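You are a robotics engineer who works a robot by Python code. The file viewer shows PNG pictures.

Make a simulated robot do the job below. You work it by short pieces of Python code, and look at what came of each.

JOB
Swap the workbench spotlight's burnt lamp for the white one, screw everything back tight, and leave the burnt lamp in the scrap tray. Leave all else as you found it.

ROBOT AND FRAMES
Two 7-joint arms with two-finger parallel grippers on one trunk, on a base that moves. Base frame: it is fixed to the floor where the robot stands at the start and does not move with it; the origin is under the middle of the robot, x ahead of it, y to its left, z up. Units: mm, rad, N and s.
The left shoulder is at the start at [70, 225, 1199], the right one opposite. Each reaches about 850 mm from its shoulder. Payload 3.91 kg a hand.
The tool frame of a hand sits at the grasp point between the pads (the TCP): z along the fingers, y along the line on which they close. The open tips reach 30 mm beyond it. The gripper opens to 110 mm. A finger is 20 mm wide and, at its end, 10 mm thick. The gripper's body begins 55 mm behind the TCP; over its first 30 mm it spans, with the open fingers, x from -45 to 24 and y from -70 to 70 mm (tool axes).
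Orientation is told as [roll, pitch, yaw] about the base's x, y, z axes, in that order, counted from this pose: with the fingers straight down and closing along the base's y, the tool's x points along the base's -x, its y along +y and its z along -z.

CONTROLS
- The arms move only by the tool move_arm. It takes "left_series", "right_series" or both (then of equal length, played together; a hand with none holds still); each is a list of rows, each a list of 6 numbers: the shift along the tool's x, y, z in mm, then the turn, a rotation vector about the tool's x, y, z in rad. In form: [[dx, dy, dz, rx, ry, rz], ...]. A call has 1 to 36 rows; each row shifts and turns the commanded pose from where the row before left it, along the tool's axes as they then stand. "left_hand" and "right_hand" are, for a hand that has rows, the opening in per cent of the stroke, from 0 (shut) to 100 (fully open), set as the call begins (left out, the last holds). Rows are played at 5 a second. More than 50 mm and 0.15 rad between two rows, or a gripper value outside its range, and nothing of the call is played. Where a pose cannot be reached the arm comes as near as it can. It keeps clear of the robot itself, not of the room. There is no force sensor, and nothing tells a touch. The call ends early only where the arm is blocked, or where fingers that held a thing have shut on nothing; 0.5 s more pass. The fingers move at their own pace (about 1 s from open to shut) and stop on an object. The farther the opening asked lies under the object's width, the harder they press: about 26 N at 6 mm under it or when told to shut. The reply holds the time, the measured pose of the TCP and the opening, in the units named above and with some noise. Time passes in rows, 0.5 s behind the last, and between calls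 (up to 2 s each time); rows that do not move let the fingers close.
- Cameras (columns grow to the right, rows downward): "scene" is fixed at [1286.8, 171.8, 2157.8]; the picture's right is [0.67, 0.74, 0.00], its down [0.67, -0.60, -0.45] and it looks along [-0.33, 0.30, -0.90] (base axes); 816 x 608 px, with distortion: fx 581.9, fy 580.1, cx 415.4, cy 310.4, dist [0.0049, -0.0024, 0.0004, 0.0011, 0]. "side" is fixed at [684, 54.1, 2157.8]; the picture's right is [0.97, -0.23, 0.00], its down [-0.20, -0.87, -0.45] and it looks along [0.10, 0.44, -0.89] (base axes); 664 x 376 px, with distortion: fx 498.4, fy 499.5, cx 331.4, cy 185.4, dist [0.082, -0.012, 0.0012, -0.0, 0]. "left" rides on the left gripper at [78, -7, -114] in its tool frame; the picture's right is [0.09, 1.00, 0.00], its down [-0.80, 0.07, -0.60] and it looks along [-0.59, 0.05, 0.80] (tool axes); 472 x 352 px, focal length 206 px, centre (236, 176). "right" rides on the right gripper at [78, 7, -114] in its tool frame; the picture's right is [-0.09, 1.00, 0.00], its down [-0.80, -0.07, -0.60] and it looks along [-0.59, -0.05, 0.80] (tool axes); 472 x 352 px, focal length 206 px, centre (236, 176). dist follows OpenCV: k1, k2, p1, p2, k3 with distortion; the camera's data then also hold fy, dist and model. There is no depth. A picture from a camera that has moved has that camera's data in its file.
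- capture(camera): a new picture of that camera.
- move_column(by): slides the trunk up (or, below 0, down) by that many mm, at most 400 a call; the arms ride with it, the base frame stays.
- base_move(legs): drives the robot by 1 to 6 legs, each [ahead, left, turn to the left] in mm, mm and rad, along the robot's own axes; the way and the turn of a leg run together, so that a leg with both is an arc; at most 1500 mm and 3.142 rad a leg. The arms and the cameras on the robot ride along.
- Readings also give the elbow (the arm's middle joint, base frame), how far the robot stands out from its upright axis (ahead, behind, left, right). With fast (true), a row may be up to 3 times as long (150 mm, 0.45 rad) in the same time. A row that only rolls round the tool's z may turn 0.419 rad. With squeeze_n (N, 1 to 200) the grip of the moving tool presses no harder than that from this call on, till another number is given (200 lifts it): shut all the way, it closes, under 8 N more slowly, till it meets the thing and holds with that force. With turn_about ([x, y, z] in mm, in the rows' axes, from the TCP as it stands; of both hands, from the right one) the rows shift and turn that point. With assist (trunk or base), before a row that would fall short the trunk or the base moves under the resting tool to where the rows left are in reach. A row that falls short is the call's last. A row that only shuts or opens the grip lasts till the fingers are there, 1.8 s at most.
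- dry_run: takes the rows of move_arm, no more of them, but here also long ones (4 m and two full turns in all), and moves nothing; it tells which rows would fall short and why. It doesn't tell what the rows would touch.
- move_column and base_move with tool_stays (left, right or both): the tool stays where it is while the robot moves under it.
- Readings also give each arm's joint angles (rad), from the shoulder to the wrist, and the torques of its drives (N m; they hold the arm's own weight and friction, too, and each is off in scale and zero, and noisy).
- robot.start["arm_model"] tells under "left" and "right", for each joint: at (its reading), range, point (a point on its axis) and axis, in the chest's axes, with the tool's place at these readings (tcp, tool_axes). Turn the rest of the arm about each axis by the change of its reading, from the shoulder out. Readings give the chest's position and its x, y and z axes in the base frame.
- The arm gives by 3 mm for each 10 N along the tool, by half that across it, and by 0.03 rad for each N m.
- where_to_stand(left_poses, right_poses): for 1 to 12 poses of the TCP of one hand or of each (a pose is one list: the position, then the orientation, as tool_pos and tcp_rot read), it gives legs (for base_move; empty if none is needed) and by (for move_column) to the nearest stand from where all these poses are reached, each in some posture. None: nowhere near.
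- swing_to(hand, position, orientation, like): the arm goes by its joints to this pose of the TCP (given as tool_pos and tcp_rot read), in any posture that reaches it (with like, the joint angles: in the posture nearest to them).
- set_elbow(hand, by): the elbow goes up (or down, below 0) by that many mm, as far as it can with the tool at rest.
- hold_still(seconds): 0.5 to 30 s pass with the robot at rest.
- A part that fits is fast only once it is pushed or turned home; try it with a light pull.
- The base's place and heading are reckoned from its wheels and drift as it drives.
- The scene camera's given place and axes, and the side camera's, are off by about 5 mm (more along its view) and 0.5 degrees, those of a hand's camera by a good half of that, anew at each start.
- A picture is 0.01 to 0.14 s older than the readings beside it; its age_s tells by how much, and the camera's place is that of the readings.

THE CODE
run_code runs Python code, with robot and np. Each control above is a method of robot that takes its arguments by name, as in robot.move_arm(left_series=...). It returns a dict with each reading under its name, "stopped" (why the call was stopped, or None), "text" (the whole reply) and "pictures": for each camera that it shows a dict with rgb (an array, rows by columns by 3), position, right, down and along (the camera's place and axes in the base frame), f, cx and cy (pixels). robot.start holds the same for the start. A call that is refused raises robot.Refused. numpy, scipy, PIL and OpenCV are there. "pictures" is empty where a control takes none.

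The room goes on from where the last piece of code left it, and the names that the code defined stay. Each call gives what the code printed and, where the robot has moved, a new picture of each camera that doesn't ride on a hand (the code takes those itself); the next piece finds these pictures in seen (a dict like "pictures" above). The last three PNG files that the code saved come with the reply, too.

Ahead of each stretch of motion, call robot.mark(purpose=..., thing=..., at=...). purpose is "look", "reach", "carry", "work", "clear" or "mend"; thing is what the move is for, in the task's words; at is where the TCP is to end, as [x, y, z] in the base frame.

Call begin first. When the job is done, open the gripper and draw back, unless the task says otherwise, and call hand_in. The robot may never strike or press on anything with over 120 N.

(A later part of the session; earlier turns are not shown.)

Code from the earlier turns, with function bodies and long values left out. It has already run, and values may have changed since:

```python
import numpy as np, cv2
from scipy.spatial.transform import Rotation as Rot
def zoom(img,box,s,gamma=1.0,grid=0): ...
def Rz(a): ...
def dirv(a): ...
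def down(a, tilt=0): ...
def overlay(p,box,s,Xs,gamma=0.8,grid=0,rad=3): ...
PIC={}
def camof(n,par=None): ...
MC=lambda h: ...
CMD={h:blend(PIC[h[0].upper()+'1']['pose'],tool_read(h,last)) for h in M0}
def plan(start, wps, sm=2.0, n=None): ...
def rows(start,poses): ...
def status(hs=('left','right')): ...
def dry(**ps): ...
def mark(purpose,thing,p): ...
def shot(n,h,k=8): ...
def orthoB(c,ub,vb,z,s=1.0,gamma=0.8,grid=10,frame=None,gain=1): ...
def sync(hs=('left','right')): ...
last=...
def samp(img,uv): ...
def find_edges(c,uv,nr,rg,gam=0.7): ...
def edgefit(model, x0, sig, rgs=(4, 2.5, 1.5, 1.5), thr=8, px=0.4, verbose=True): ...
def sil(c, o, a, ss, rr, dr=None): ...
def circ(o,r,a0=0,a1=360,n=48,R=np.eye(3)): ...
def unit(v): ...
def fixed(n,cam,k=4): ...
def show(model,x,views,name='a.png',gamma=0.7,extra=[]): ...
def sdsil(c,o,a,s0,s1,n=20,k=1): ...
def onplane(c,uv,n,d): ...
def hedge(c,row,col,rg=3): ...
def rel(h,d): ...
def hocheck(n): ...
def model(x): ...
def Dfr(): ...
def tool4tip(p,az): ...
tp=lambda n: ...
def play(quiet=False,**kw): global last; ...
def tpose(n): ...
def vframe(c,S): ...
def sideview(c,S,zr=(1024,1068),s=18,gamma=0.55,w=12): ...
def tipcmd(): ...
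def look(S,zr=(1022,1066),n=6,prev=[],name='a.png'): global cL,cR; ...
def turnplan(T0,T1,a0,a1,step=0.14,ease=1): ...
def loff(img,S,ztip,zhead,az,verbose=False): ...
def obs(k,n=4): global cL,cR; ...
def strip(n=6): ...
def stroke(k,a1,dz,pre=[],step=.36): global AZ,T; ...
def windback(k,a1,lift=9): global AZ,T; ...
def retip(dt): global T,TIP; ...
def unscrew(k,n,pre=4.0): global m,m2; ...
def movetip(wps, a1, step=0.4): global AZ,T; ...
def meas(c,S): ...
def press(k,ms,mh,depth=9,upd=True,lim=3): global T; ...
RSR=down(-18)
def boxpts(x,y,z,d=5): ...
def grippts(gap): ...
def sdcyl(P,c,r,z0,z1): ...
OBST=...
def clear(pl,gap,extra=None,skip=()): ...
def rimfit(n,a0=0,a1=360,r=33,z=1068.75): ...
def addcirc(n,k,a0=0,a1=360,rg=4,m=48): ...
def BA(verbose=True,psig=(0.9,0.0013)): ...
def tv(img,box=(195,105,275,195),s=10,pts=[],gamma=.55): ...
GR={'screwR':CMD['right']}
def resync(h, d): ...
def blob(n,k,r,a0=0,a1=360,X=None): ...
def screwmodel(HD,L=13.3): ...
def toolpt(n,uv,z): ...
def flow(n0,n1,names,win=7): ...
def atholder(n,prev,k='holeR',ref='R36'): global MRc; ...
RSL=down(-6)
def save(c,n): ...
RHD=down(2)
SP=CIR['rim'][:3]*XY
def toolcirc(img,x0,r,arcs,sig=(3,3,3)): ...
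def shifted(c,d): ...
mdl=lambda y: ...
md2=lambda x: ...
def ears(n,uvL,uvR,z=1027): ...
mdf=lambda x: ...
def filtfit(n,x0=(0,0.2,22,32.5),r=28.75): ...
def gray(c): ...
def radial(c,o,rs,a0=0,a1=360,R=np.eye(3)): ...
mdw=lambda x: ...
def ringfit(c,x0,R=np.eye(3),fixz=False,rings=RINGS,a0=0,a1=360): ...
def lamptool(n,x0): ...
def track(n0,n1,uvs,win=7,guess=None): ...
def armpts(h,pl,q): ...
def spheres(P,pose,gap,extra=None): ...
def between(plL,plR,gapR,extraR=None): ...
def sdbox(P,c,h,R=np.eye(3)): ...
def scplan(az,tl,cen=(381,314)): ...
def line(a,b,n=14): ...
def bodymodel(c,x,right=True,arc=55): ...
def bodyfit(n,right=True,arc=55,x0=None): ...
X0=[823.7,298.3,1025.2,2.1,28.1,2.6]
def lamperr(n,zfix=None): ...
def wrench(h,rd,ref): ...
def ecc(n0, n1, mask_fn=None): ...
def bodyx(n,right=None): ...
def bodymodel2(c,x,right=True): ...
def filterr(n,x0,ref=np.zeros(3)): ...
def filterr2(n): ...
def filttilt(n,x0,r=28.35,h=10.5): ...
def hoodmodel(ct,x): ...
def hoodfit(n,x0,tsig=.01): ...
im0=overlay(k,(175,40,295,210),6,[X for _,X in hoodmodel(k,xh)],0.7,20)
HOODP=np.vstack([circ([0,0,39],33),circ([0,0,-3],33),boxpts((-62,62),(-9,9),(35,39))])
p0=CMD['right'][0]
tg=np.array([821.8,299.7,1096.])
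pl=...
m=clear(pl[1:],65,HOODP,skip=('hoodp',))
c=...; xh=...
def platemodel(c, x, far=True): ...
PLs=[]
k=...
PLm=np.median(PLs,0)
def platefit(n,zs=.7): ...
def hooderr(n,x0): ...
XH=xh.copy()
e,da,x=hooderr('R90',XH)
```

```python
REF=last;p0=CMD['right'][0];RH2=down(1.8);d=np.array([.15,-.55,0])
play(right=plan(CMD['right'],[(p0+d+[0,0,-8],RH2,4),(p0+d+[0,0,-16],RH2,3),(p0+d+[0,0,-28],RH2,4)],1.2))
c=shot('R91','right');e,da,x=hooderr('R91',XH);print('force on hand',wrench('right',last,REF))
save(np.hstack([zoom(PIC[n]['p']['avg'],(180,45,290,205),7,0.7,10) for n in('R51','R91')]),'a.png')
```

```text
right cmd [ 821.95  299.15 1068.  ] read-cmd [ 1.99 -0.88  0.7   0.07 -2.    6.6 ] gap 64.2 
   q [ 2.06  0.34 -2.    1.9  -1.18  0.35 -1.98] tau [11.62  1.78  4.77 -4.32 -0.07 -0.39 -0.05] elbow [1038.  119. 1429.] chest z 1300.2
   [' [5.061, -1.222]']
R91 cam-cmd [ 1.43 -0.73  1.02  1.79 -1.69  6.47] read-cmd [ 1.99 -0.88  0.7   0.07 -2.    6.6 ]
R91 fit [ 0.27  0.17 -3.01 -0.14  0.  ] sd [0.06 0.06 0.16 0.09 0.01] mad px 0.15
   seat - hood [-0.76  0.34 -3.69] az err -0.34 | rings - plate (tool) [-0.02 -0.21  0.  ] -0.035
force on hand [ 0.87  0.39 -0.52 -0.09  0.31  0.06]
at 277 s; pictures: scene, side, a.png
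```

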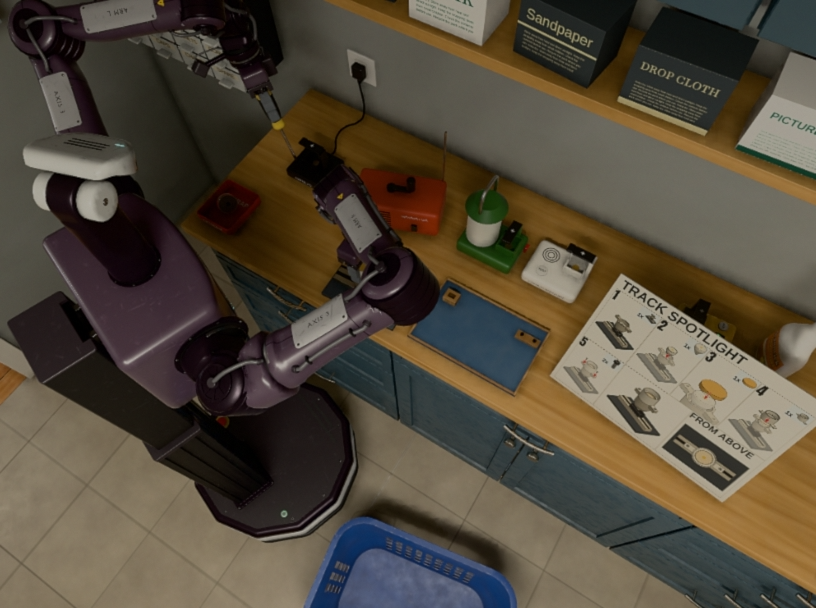

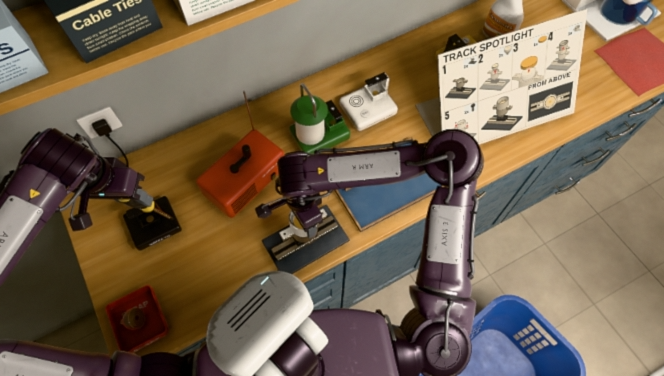

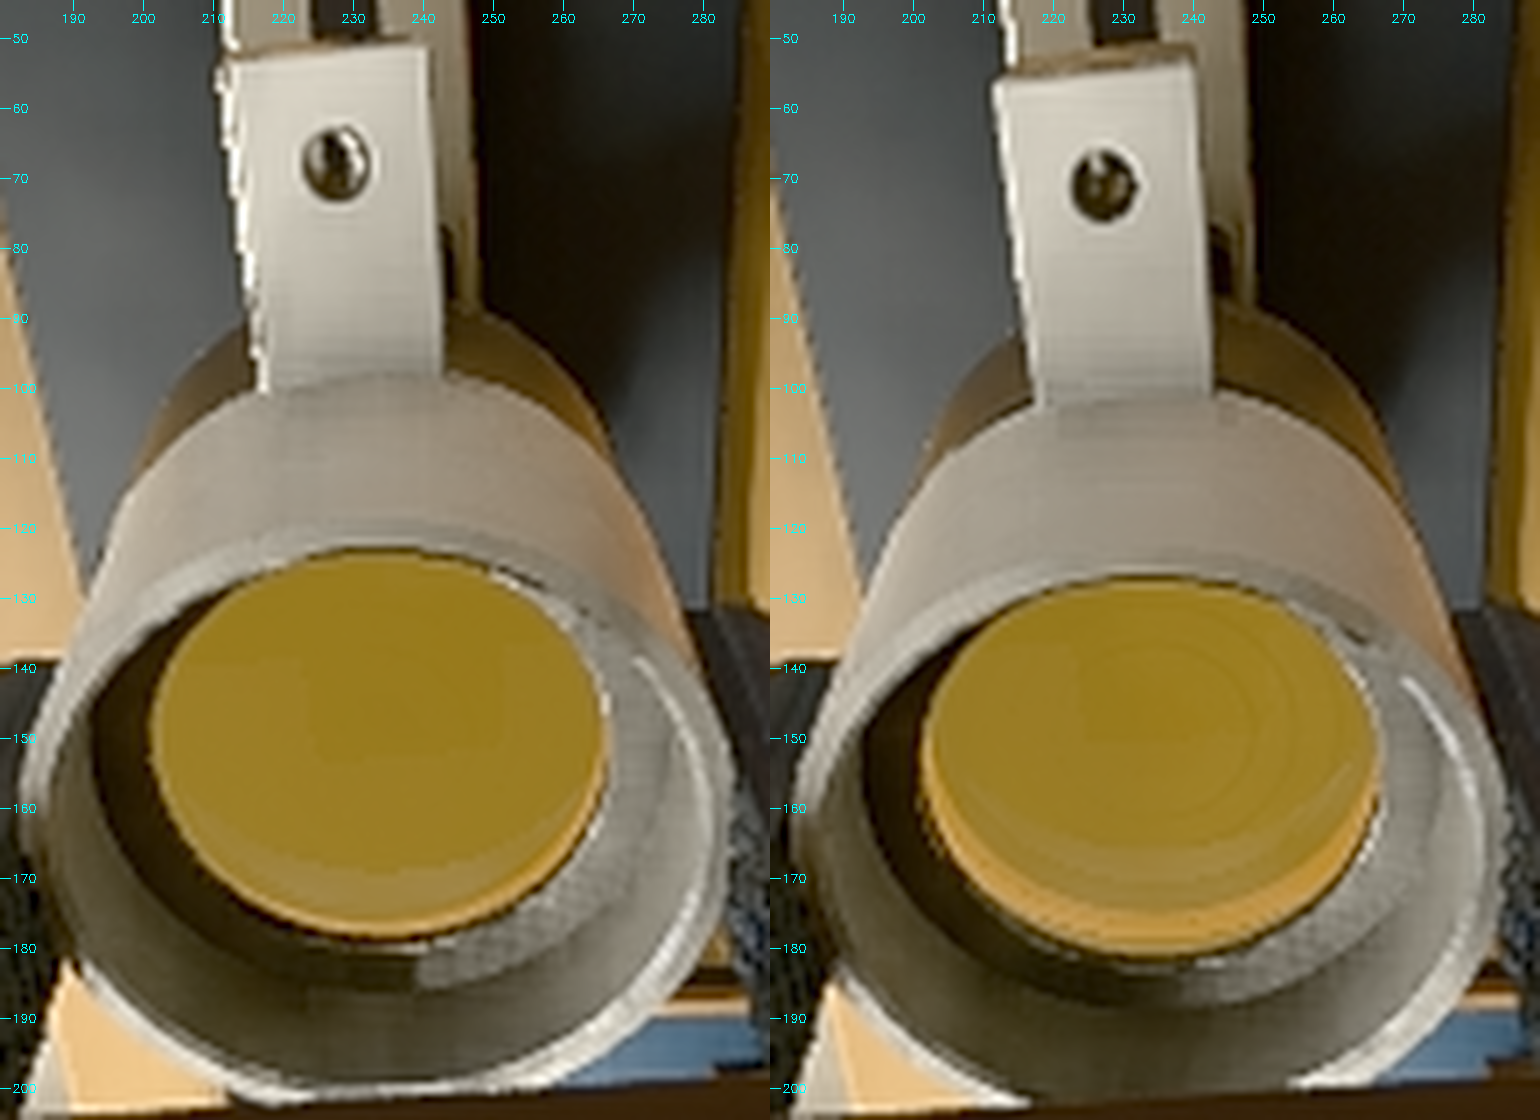

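```python
def platemodel(c,x):
    o=np.array([x[0],x[1],x[2]-125.5]);R=Rz(x[3])
    L=[line((-85,x[4],0),(15,x[4],0),40),line((-85,x[5],0),(15,x[5],0),40),line((x[6],-16,30),(x[6],-7,30),12),line((x[6],7,30),(x[6],16,30),12),
       circ([x[7],0,73],x[8],205,235,12),circ([x[7],0,73],x[8],125,155,12),line((-86,x[9],30),(-68,x[9],30),12),line((-86,x[10],30),(-68,x[10],30),12)]
    return [(c,X@R.T+o) for X in L]
PLs=[]
for n in('R62','R63','R64','R78','R81','R87'):
    k=camof(n);p,R=tpose(n);ct=dict(MC('right'),avg=k['avg'])
    xb=edgefit(lambda x:bodymodel2(k,x,True),X0,[2,2,1.5,.5,.05,.05],rgs=(3,2,1.5,1.2),thr=4,verbose=False)
    f=p+R@ringfit(ct,R.T@(xb[:3]+[-1.07,.24,20.45]-p))[0]
    x=edgefit(lambda x:platemodel(k,x),[*f,xb[3],-60.1,60,-89,0,33,-5,5],[1e-3]*4+[1,1,3,1,1,2,2],rgs=(3,2,1.2,1.2),thr=4,verbose=False);PLs.append(x[4:]);print(n,x[4:])
PLm=np.median(PLs,0)
def platefit(n,zs=.7):
    k=camof(n)
    return edgefit(lambda x:platemodel(k,x),[822.7,298.9,1045.7,2.15,*PLm],[3,3,zs,1]+[1e-3]*len(PLm),rgs=(3,2,1.2,1.2),thr=4,verbose=False)
hooderr('R51',[1.8,.1,-1.4,.2,0]);hooderr('R90',XH);e,da,x=hooderr('R91',XH)
o=np.array([x[0],x[1],x[2]-18.7]);ear=np.array([(-40,-9,0),(-61,-9,0),(-61,9,0),(-40,9,0)],float)@Rz(x[3]).T+o
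save(np.hstack([overlay(c,(165,0,300,130),7,[X for _,X in platemodel(c,x)],0.6,10),overlay(c,(205,40,250,105),14,[ear,circ(o+Rz(x[3])@[-51.85,0,0],2.6)],0.8,10)]),'a.png')
```

```text
R62 [-60.22  59.97 -88.99   0.19  32.75  -4.53   4.81]
R63 [-60.04  60.12 -88.7    0.03  32.52  -4.44   4.94]
R64 [-60.18  59.91 -88.77   0.17  32.63  -4.6    4.78]
R78 [-60.01  60.18 -88.78   0.23  32.79  -4.35   5.03]
R81 [-60.18  60.06 -88.87  -0.09  32.57  -4.6    4.83]
R87 [-60.27  59.88 -88.9    0.1   32.74  -4.57   4.82]
R51 fit [ 1.82  0.1  -1.46  0.22  0.  ] sd [0.06 0.07 0.14 0.1  0.01] mad px 0.18
   seat - hood [-0.04 -0.87  0.41] az err 0.1 | rings - plate (tool) [-0.2  -0.05  0.  ] -0.003
R90 fit [ 0.27  0.23 -2.9  -0.24  0.  ] sd [0.07 0.07 0.17 0.1  0.01] mad px 0.15
   seat - hood [  0.03  -0.82 -32.81] az err -0.22 | rings - plate (tool) [-0.07 -0.17  0.  ] -0.058
R91 fit [ 0.27  0.17 -3.01 -0.14  0.  ] sd [0.06 0.06 0.16 0.09 0.01] mad px 0.15
   seat - hood [-0.59  0.44 -3.84] az err -0.13 | rings - plate (tool) [ 0.04 -0.32  0.  ] -0.035
at 277 s; pictures: a.png
```

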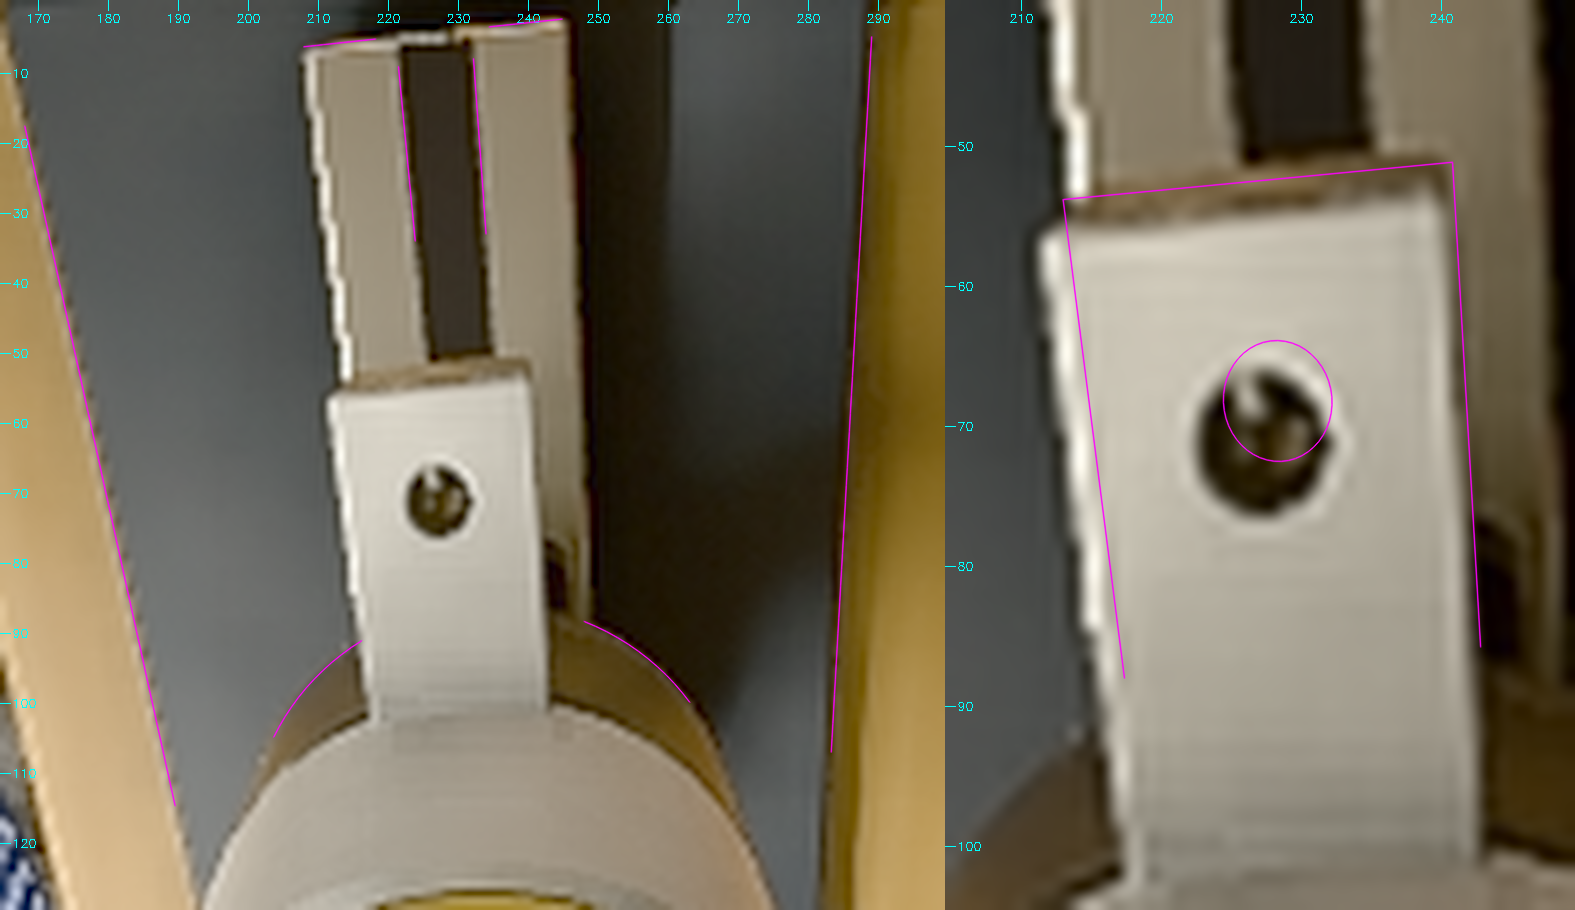

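```python
REF=last;p0=CMD['right'][0];d=np.array([-.45,.3,0])
play(right=plan(CMD['right'],[(p0+d+[0,0,-2],RH2,1.5),(p0+d+[0,0,-5.4],RH2,1.5)],1.0))
c=shot('R92','right');e,da,x=hooderr('R92',XH);print('force on hand',wrench('right',last,REF))
o=np.array([x[0],x[1],x[2]-18.7]);ear=np.array([(-40,-9,0),(-61,-9,0),(-61,9,0),(-40,9,0)],float)@Rz(x[3]).T+o
save(np.hstack([zoom(c['avg'],(180,45,290,205),6,0.7,10)[:910],overlay(c,(205,40,250,105),14,[ear,circ(o+Rz(x[3])@[-51.85,0,0],2.6)],0.8,10)]),'a.png')
```

```text
right cmd [ 821.5   299.45 1062.6 ] read-cmd [ 0.97 -0.53  3.   -2.89 -3.1   6.6 ] gap 64.2 
   q [ 2.05  0.33 -2.01  1.89 -1.18  0.34 -1.98] tau [10.34  1.86  4.11 -3.96  0.23 -0.5  -0.11] elbow [1039.  124. 1426.] chest z 1299.4
   [' [5.061, -1.222]']
R92 cam-cmd [ 0.43  0.12  1.5  -1.87 -1.18  5.25] read-cmd [ 0.97 -0.53  3.   -2.89 -3.1   6.6 ]
R92 fit [ 0.26  0.2  -2.98 -0.19  0.  ] sd [0.07 0.06 0.16 0.09 0.01] mad px 0.17
   seat - hood [ 0.6  -0.28  0.88] az err -0.21 | rings - plate (tool) [0.2  0.02 0.  ] -0.048
force on hand [ 0.18 -0.51  3.78 -0.1  -0.17 -0.06]
at 278 s; pictures: scene, side, a.png
```

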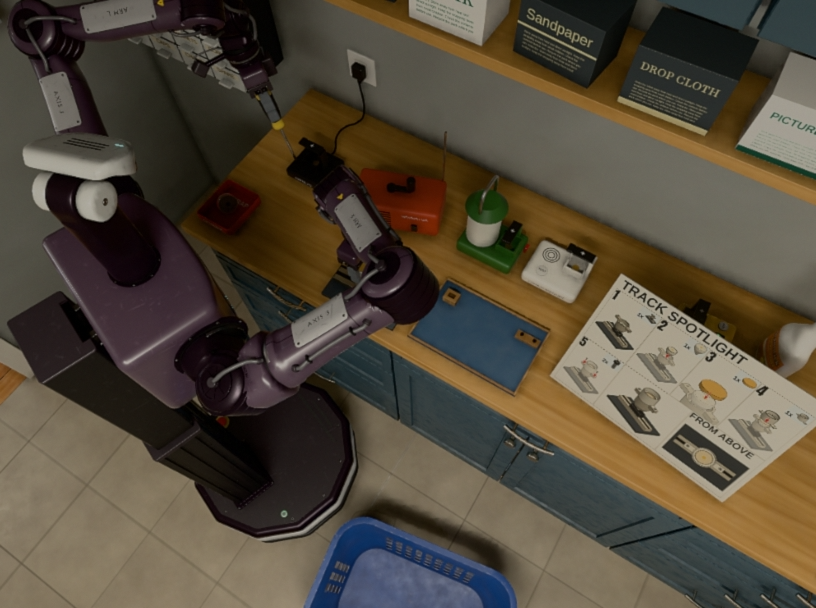

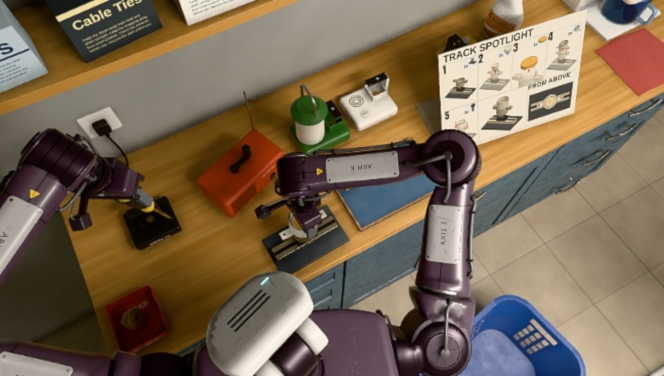

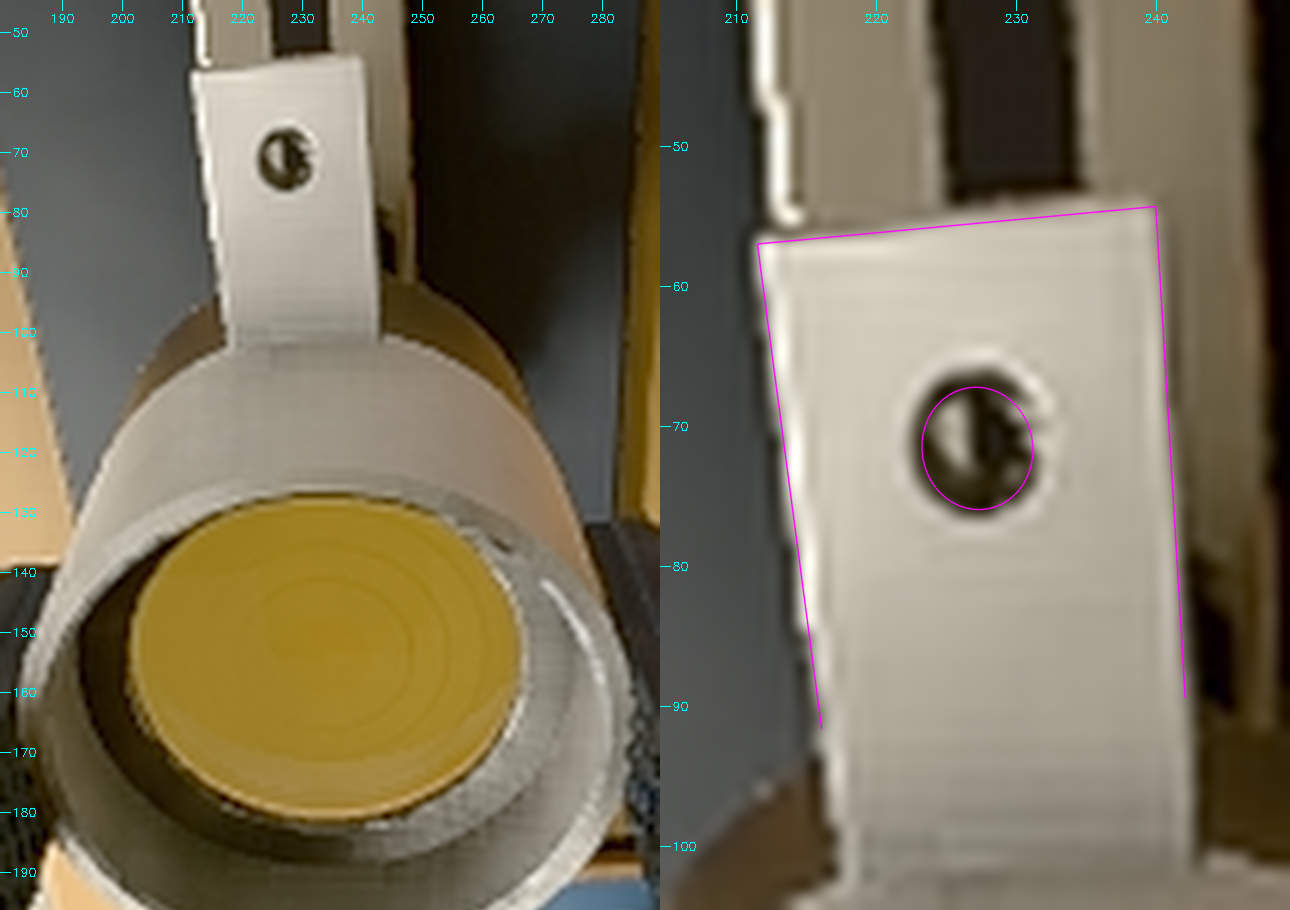

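```python
p0=CMD['right'][0];mark('clear','hood',p0+[0,0,60])
play(right=[(p0+[.25,-.12,.6],RH2)]*4,right_gap=78)
c=shot('R93','right');e,da,x=hooderr('R93',XH)
o=np.array([x[0],x[1],x[2]-18.7]);ear=np.array([(-40,-9,0),(-61,-9,0),(-61,9,0),(-40,9,0)],float)@Rz(x[3]).T+o
save(np.hstack([zoom(c['avg'],(180,45,290,205),6,0.7,10)[:910],overlay(c,(205,40,250,105),14,[ear,circ(o+Rz(x[3])@[-51.85,0,0],2.6)],0.8,10)]),'a.png')
for n in PIC:
    if n[0]=='R' and 33<=int(''.join(ch for ch in n if ch.isdigit()))<=49: print(n,PIC[n].get('cmd',[None])[0],tpose(n)[0])
save(np.vstack([np.hstack([cv2.putText(zoom(PIC['R%d'%i]['p']['avg'],(200,105,270,185),4,0.6),'R%d'%i,(5,20),0,.6,(0,255,255)) for i in rr]) for rr in(range(33,39),range(39,45),range(44,50))]),'b.png')
```

```text
right cmd [ 821.75  299.33 1063.2 ] read-cmd [ 0.93  0.67  1.5  -3.89 -3.14  6.6 ] gap 78.2 
   q [ 2.05  0.33 -2.01  1.89 -1.18  0.34 -1.98] tau [11.64  2.09  4.56 -4.05 -0.09 -0.26 -0.1 ] elbow [1039.  124. 1426.] chest z 1299.2
   [' [5.061, -1.222]']
R93 cam-cmd [-0.3  -0.51 -0.56 -3.03 -0.33  5.22] read-cmd [ 0.93  0.67  1.5  -3.89 -3.14  6.6 ]
R93 fit [ 0.73  0.43 -3.74 -0.21 -0.  ] sd [0.07 0.06 0.16 0.09 0.01] mad px 0.19
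   seat - hood [ 0.71 -0.47  0.9 ] az err -0.24 | rings - plate (tool) [0.3  0.07 0.  ] -0.05
R33 [ 881.42  299.74 1062.02] [ 878.85  299.34 1062.42]
R34 [ 881.42  299.74 1062.02] [ 880.44  297.93 1061.9 ]
R35 [ 881.42  299.74 1078.02] [ 879.69  299.46 1077.89]
R36 [1224.36  382.12  976.08] [1225.79  382.7   973.17]
R37 [1222.62  381.64  973.08] [1222.85  382.47  971.47]
R38 [1223.67  381.3   965.58] [1225.29  381.02  964.64]
R39 [1223.4   381.59  961.08] [1224.14  380.89  961.72]
R40 [1223.4   381.59  961.08] [1224.25  380.5   960.56]
R41 [ 769.2  298.  1084. ] [ 769.72  297.02 1082.26]
R42 [ 768.34  299.04 1064.29] [ 769.73  297.69 1062.94]
R43 [ 768.34  299.04 1064.29] [ 770.01  296.4  1063.49]
R44 [ 768.34  299.04 1080.29] [ 769.27  296.31 1079.52]
R45 [1184.08  384.49  975.96] [1183.88  385.49  976.42]
R46 [1185.7   383.47  962.76] [1186.57  384.39  964.5 ]
R47 [1185.41  383.25  960.76] [1187.26  382.77  961.35]
R48 [1185.41  383.25  984.76] [1186.01  383.69  984.92]
R49 [ 823.22  300.13 1116.  ] [ 822.99  296.71 1114.51]
at 280 s; pictures: scene, side, a.png, b.png
```

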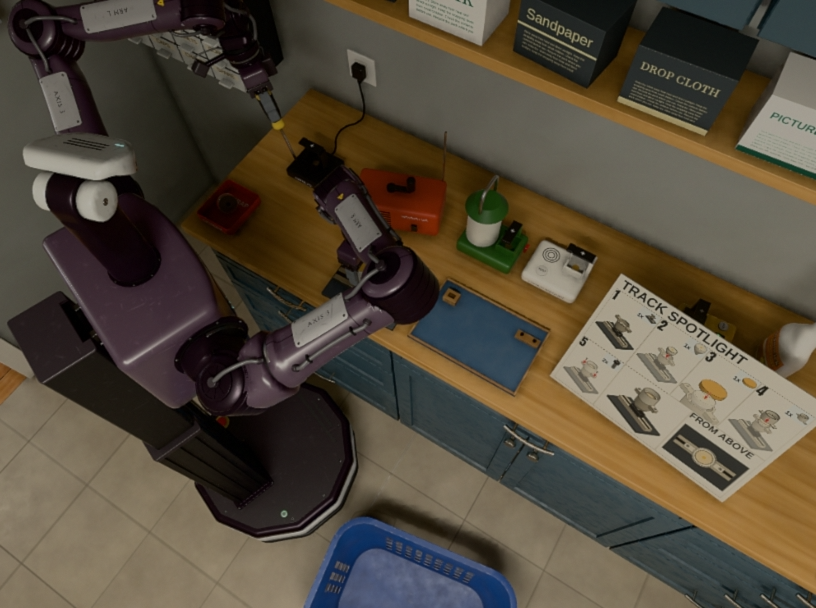

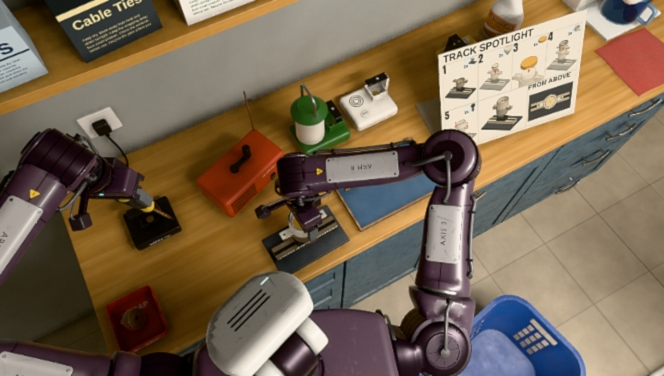

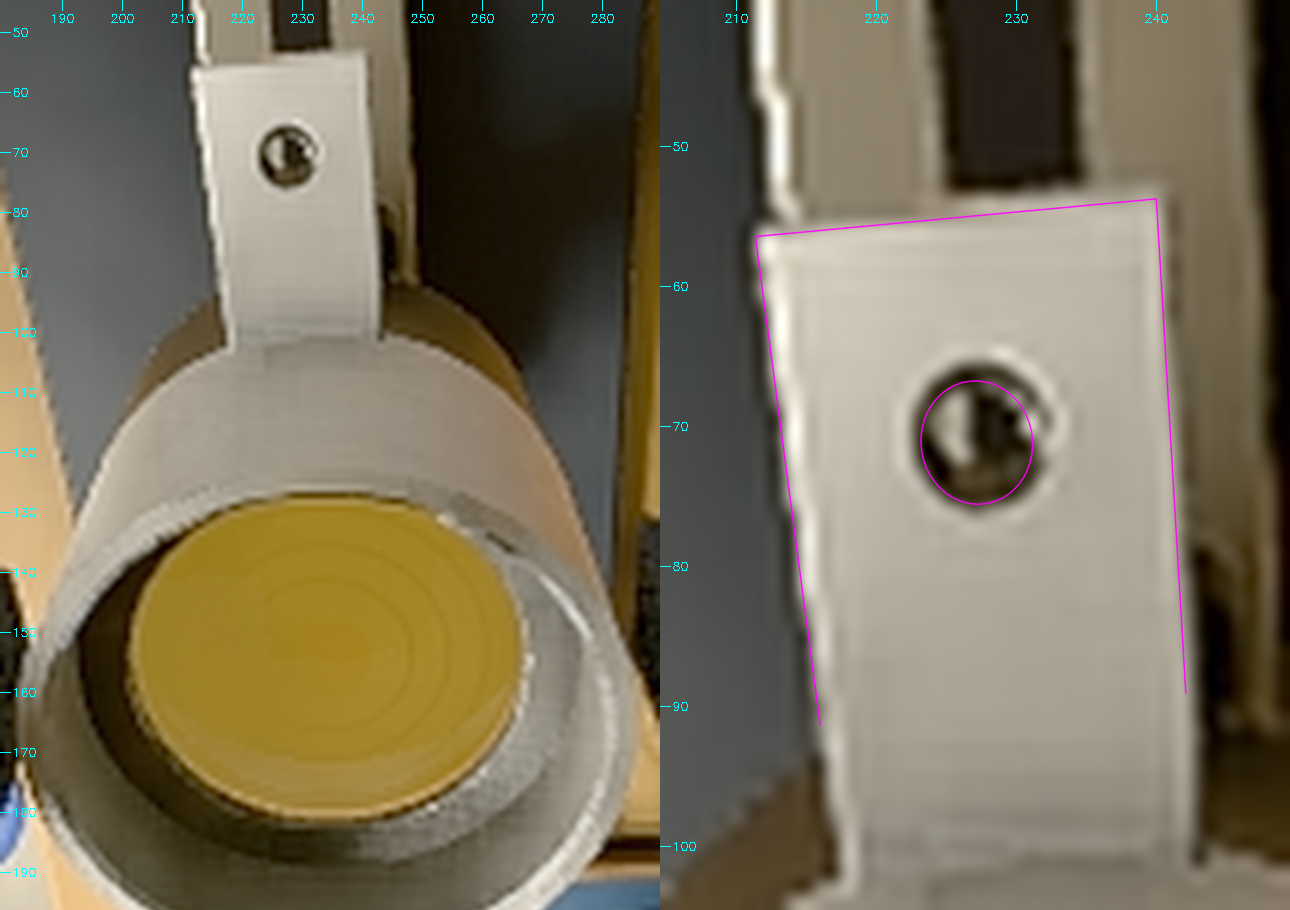

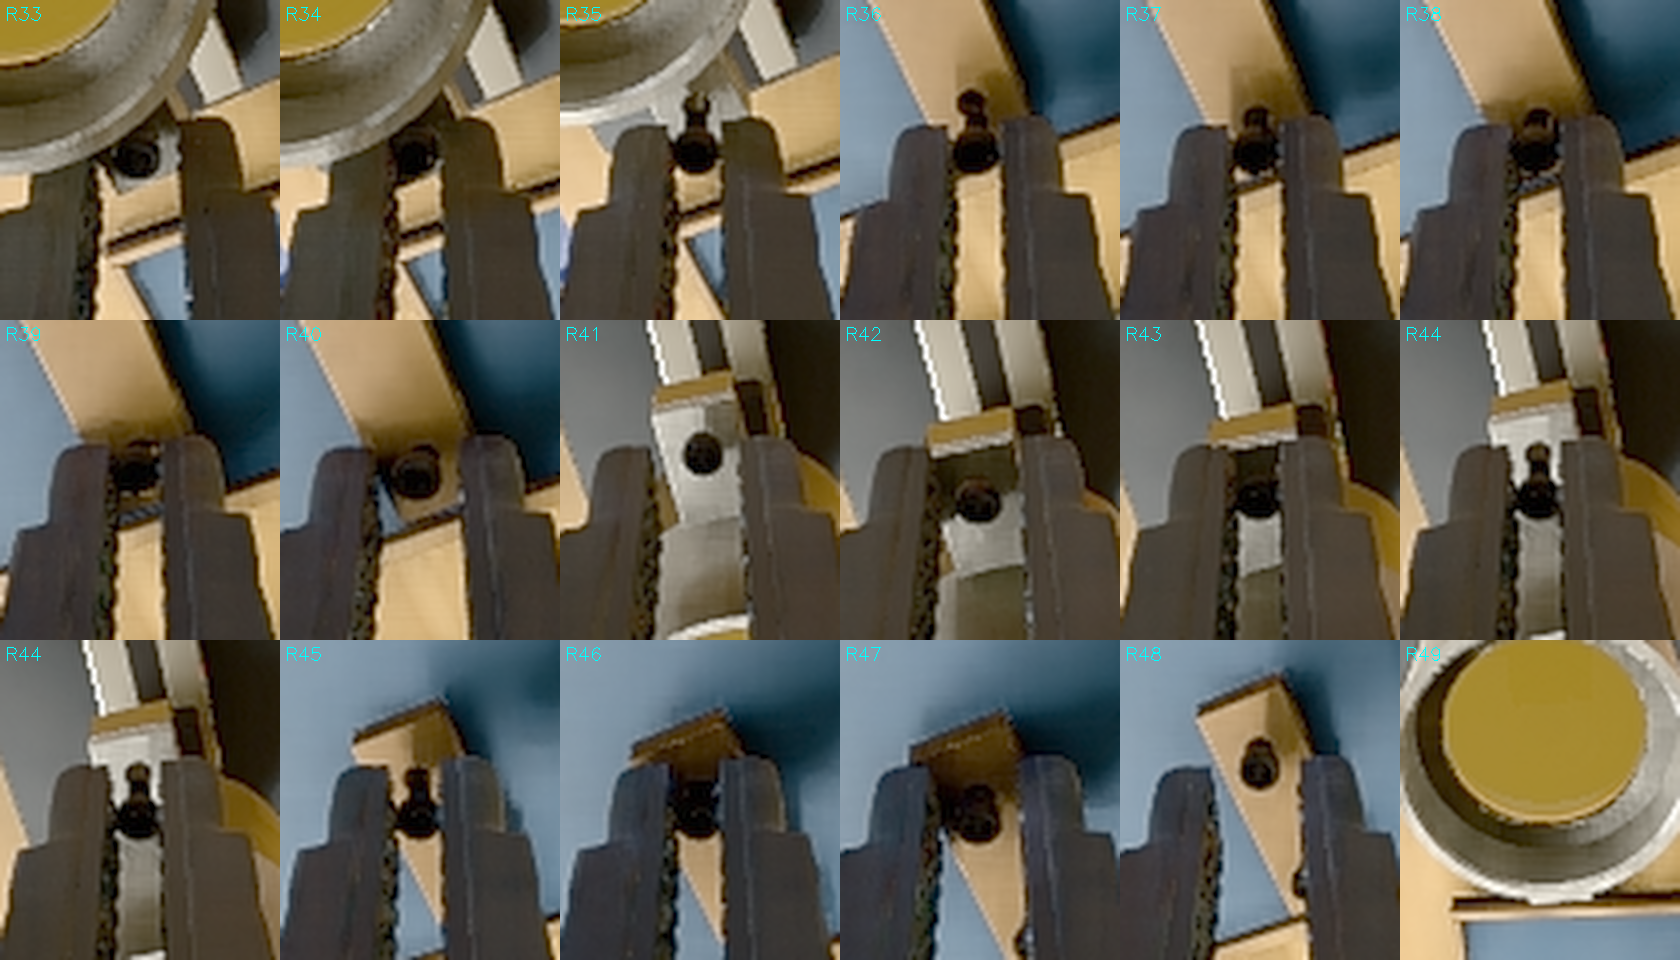

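```python
p,R=tpose('R50');print(PIC['R50']['cmd'][0]);hooderr('R50',[*(R.T@(np.array([822.7,298.9,1068.2])-p)),0,0])
OBST['hood']=lambda P:sdcyl(P,SP,33,1027,1069);OBST.pop('hoodp',None)
p0=CMD['right'][0];hl=GR['holeL'][0];tg=np.array([hl[0]+1,hl[1],982.])
pl=plan(CMD['right'],[(p0+[0,0,46],RH2,16),((890,312,1120),down(-2),35),((1130,372,1065),down(-15),44),((tg[0],tg[1],1020),RSR,35),(tg,RSR,18)],2.0)
print([p.round(1) for p,R in pl[:6]]);m=clear(pl[:9],78);m2=clear(pl[9:],40);r=dry(right=pl)
if 'every row' in r['text'] and m>3.5 and m2>8:
    mark('reach','first screw in the block',(tg[0],tg[1],963))
    play(right=pl[:7],quiet=True)
    play(right=plan(CMD['right'],[((1130,372,1065),down(-15),44),((tg[0],tg[1],1020),RSR,35),(tg,RSR,18)],2.0),right_gap=16)
    c=shot('R94','right')
    save(np.hstack([zoom(PIC[n]['p']['avg'],(200,100,270,190),10,0.5,10) for n in('R48','R94')]),'a.png')
```

```text
[ 827.39  302.96 1064.02]
R50 fit [ 5.52 -0.85 -3.83  0.08 -0.  ] sd [0.05 0.06 0.13 0.09 0.01] mad px 0.11
   seat - hood [-0.71  0.28  0.85] az err -0.03 | rings - plate (tool) [-2.67  1.88  0.  ] -0.049
[array([ 821.7,  299.3, 1067.6]), array([ 821.7,  299.3, 1078.9]), array([ 822.1,  299.4, 1094.6]), array([ 832.8,  301.4, 1107.1]), array([ 858.5,  306.2, 1114.9]), array([ 894.5,  313.7, 1115.7])]
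clear {'body': (12.1, 0), 'hood': (5.7, 2), 'ears': (29.9, 0)}
clear {'bench': (38.0, 7), 'tray': (30.7, 7)}
dry 17 every row is in reach
right cmd [1186.41  383.25  982.  ] read-cmd [-1.91  0.96  2.5  -0.03  3.16  4.18] gap 16.1 
   q [ 1.78  0.5  -2.38  0.89 -1.08  0.57 -2.7 ] tau [16.17 -0.27  2.68 -6.07 -0.16 -0.32 -0.05] elbow [1088.  112. 1338.] chest z 1299.3
   [' [6.109, -0.349]']
R94 cam-cmd [-1.26  0.01  1.72 -0.14  1.15  2.03] read-cmd [-1.91  0.96  2.5  -0.03  3.16  4.18]
at 285 s; pictures: scene, side, a.png
```

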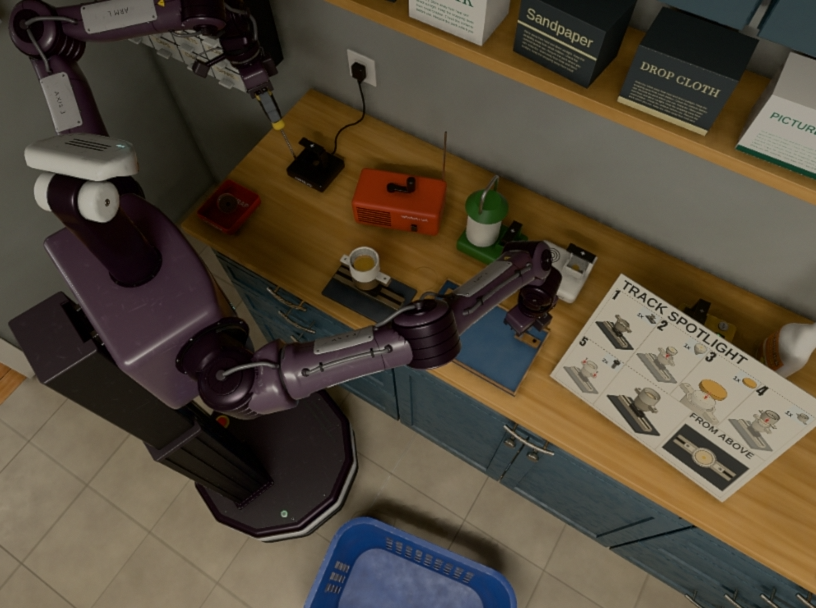

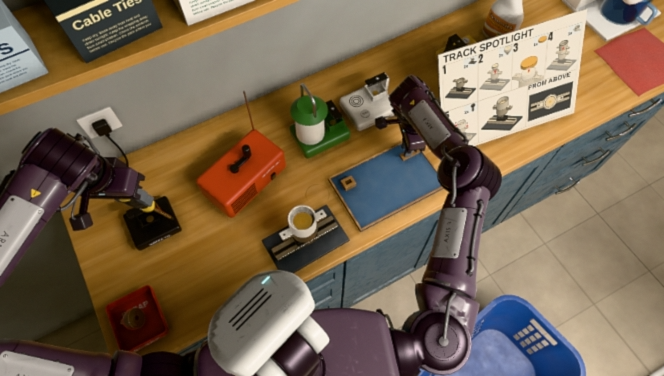

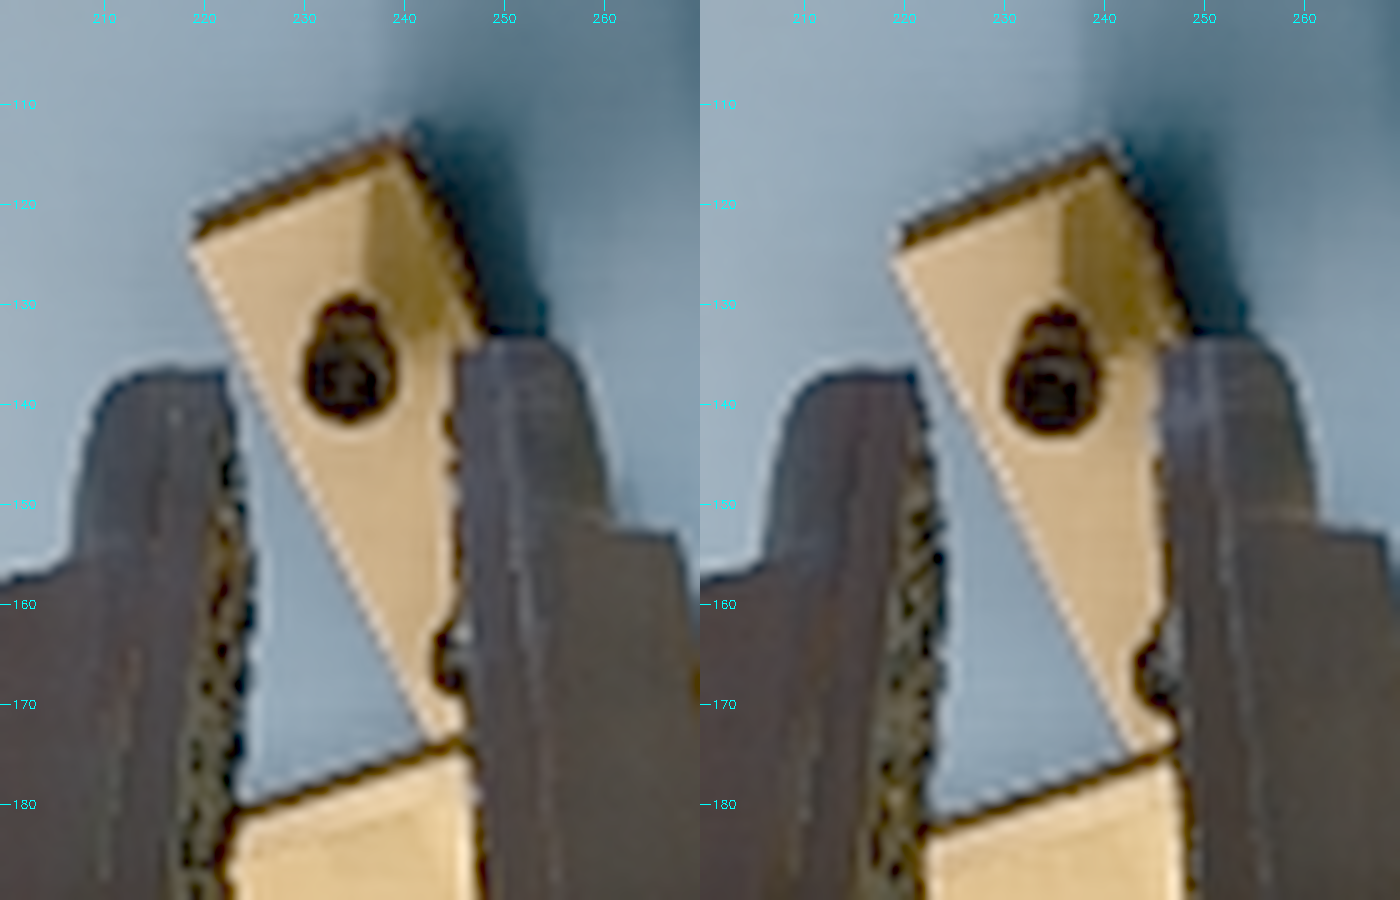

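```python
def headtool(n,x0,zs=.01,r=4.2,arcs=((95,265),)):
    ct=dict(MC('right'),avg=PIC[n]['p']['avg']);md=lambda x:[(ct,circ(x[:3],r,a,b,30)) for a,b in arcs];print(n,end=' ')
    return edgefit(md,x0,[2,2,zs],rgs=(2.5,1.5,1.2),thr=5),ct,md
p,R=tpose('R94');x0=toolpt('R94',(234.8,139.3),937);xh,ct,md=headtool('R94',x0)
im0=overlay(ct,(205,115,265,175),12,[circ(xh,4.2)],.5,10)
tg=rel('right',[(xh[0]+.5)*.7,(xh[1]-.15)*.7,xh[2]-25.3])
play(right=plan(CMD['right'],[(tg[0],RSR,7)],1.5))
c=shot('R95','right');p,R=tpose('R95');xh,ct,md=headtool('R95',[-.5,.15,p[2]-937])
save(np.hstack([im0,overlay(ct,(205,115,265,175),12,[circ(xh,4.2)],.5,10),zoom(PIC['R47']['p']['avg'],(205,115,245,175),12,.5,10)]),'a.png')
```

```text
R94 fit [-2.26  0.35 47.11] sd [0.1  0.1  0.01] mad px 0.02
right cmd [1187.63  383.    960.19] read-cmd [-0.69 -0.77  2.41 -0.03  3.16  4.18] gap 16.1 
   q [ 1.73  0.49 -2.38  0.86 -1.05  0.57 -2.7 ] tau [15.86 -0.36  2.67 -6.67  0.01 -0.2  -0.09] elbow [1087.  116. 1326.] chest z 1299.3
   [' [6.109, -0.349]']
R95 cam-cmd [-0.67  0.6   1.79  2.01 -0.69  2.6 ] read-cmd [-0.69 -0.77  2.41 -0.03  3.16  4.18]
R95 fit [-0.59 -0.28 25.29] sd [0.09 0.1  0.01] mad px 0.1
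at 286 s; pictures: scene, side, a.png
```

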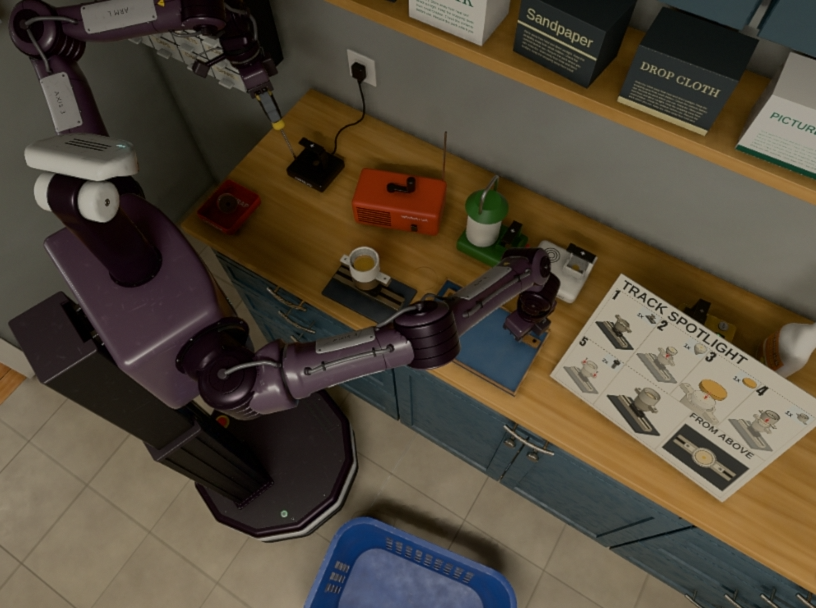

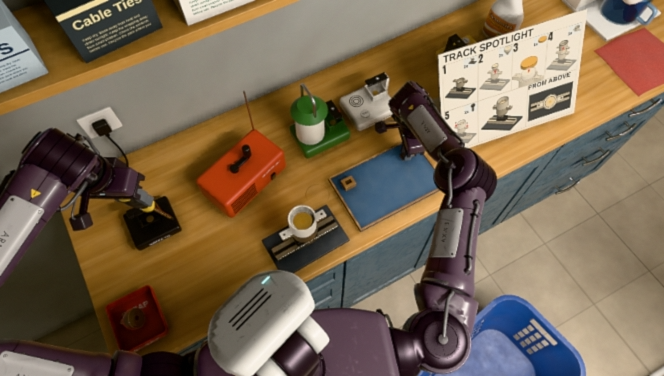

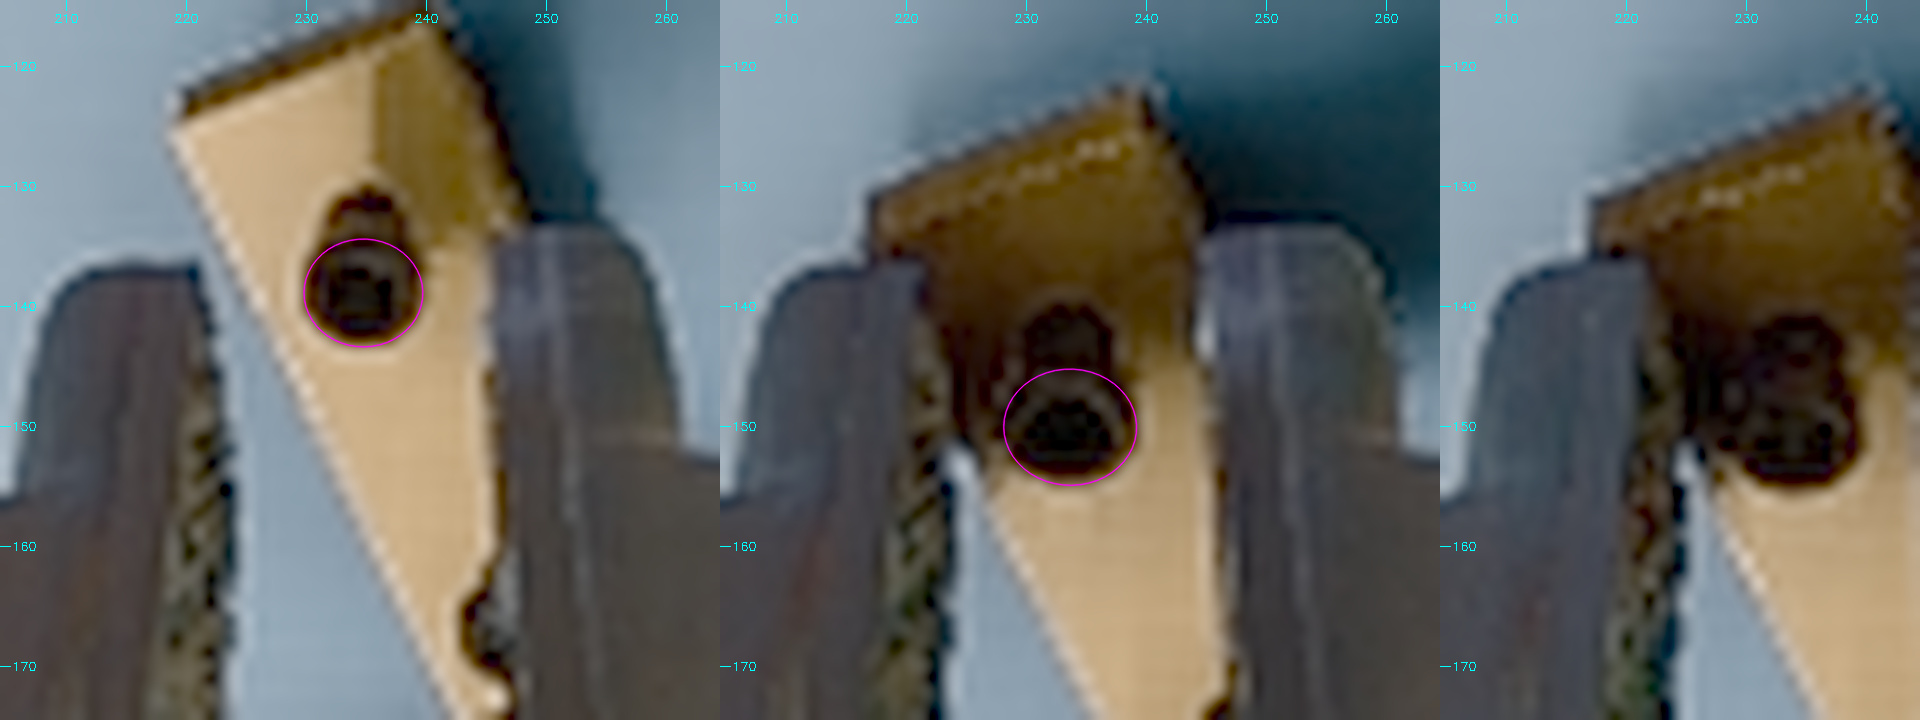

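```python
play(right=[CMD['right']],right_gap=0,squeeze_n=12)
p0=CMD['right'][0];tg=np.array([768.8,297.9,1085.]);SCRP=np.array([[0,0,40.]])
pl=plan(CMD['right'],[(p0+[0,0,10],RSR,4),(p0+[0,0,50],RSR,22),((1120,370,1075),down(-16),42),((900,322,1130),down(-9),44),((790,300,1130),RSL,38),((tg[0],tg[1],1120),RSL,20),(tg,RSL,14)],1.8)
print(len(pl),[p.round(1) for p,R in pl[:5]]);m=clear(pl[3:],8,SCRP);r=dry(right=pl);between([CMD['left']],pl,8)
if 7.3<last['right_finger_gap']<8.8 and m>6 and 'every row' in r['text']:
    mark('carry',"first screw to the hood's left ear",(tg[0],tg[1],1064))
    play(right=pl)
    c=shot('R96','right');cl=shot('L96','left')
    save(np.hstack([zoom(PIC[n]['p']['avg'],(205,110,265,175),14,0.5,5) for n in('R44','R96')]),'a.png')
```

```text
right cmd [1187.63  383.    960.19] read-cmd [-0.38  1.33  2.41 -0.98  3.47  4.18] gap 8.0 
   q [ 1.72  0.49 -2.39  0.85 -1.05  0.58 -2.7 ] tau [15.1   1.06  1.92 -6.56 -0.24 -0.42 -0.08] elbow [1086.  114. 1327.] chest z 1299.4
   [' [6.109, -0.349]']
21 [array([1187.6,  383. ,  961.3]), array([1187.6,  383. ,  964.3]), array([1187.6,  383. ,  969.3]), array([1187.6,  383. ,  981.6]), array([1184.8,  382.5, 1002.2])]
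clear {'body': (28.0, 17), 'hood': (11.0, 16), 'ears': (14.0, 17), 'bench': (27.6, 0), 'tray': (20.3, 0)}
dry 21 every row is in reach
between [320. 320. 320. 320. 320. 320. 320. 320. 320. 320. 320. 286. 248. 212. 181. 156. 142. 142. 143. 144. 144.]
ik err 1.0 0.0 qL end [ 2.72  0.95 -2.32  1.83 -1.47  0.75  2.04] qR min/max [ 1.69  0.17 -2.34  0.81 -1.28  0.43 -2.74] [ 2.23  0.59 -1.97  1.86 -1.09  0.56 -1.71]
right arm links {'hood': 103, 'card': 67}
right cmd [ 768.8  297.9 1085. ] read-cmd [-0.19 -0.87  0.3  -2.98  0.31  2.74] gap 8.0 
   q [ 2.1   0.19 -1.95  1.86 -1.16  0.42 -1.72] tau [10.69  3.71  4.33 -4.79  0.02 -0.34 -0.13] elbow [ 998.  133. 1441.] chest z 1298.8
   [' [4.712, -1.396]']
R96 cam-cmd [-0.22 -0.96  0.4  -5.11  0.98  0.19] read-cmd [-0.19 -0.87  0.3  -2.98  0.31  2.74]
L96 cam-cmd [ 0.69 -1.39 -0.3  -5.55 -2.71  0.99] read-cmd [ 1.89 -0.84  0.99 -5.32 -2.25 -0.97]
at 293 s; pictures: scene, side, a.png
```

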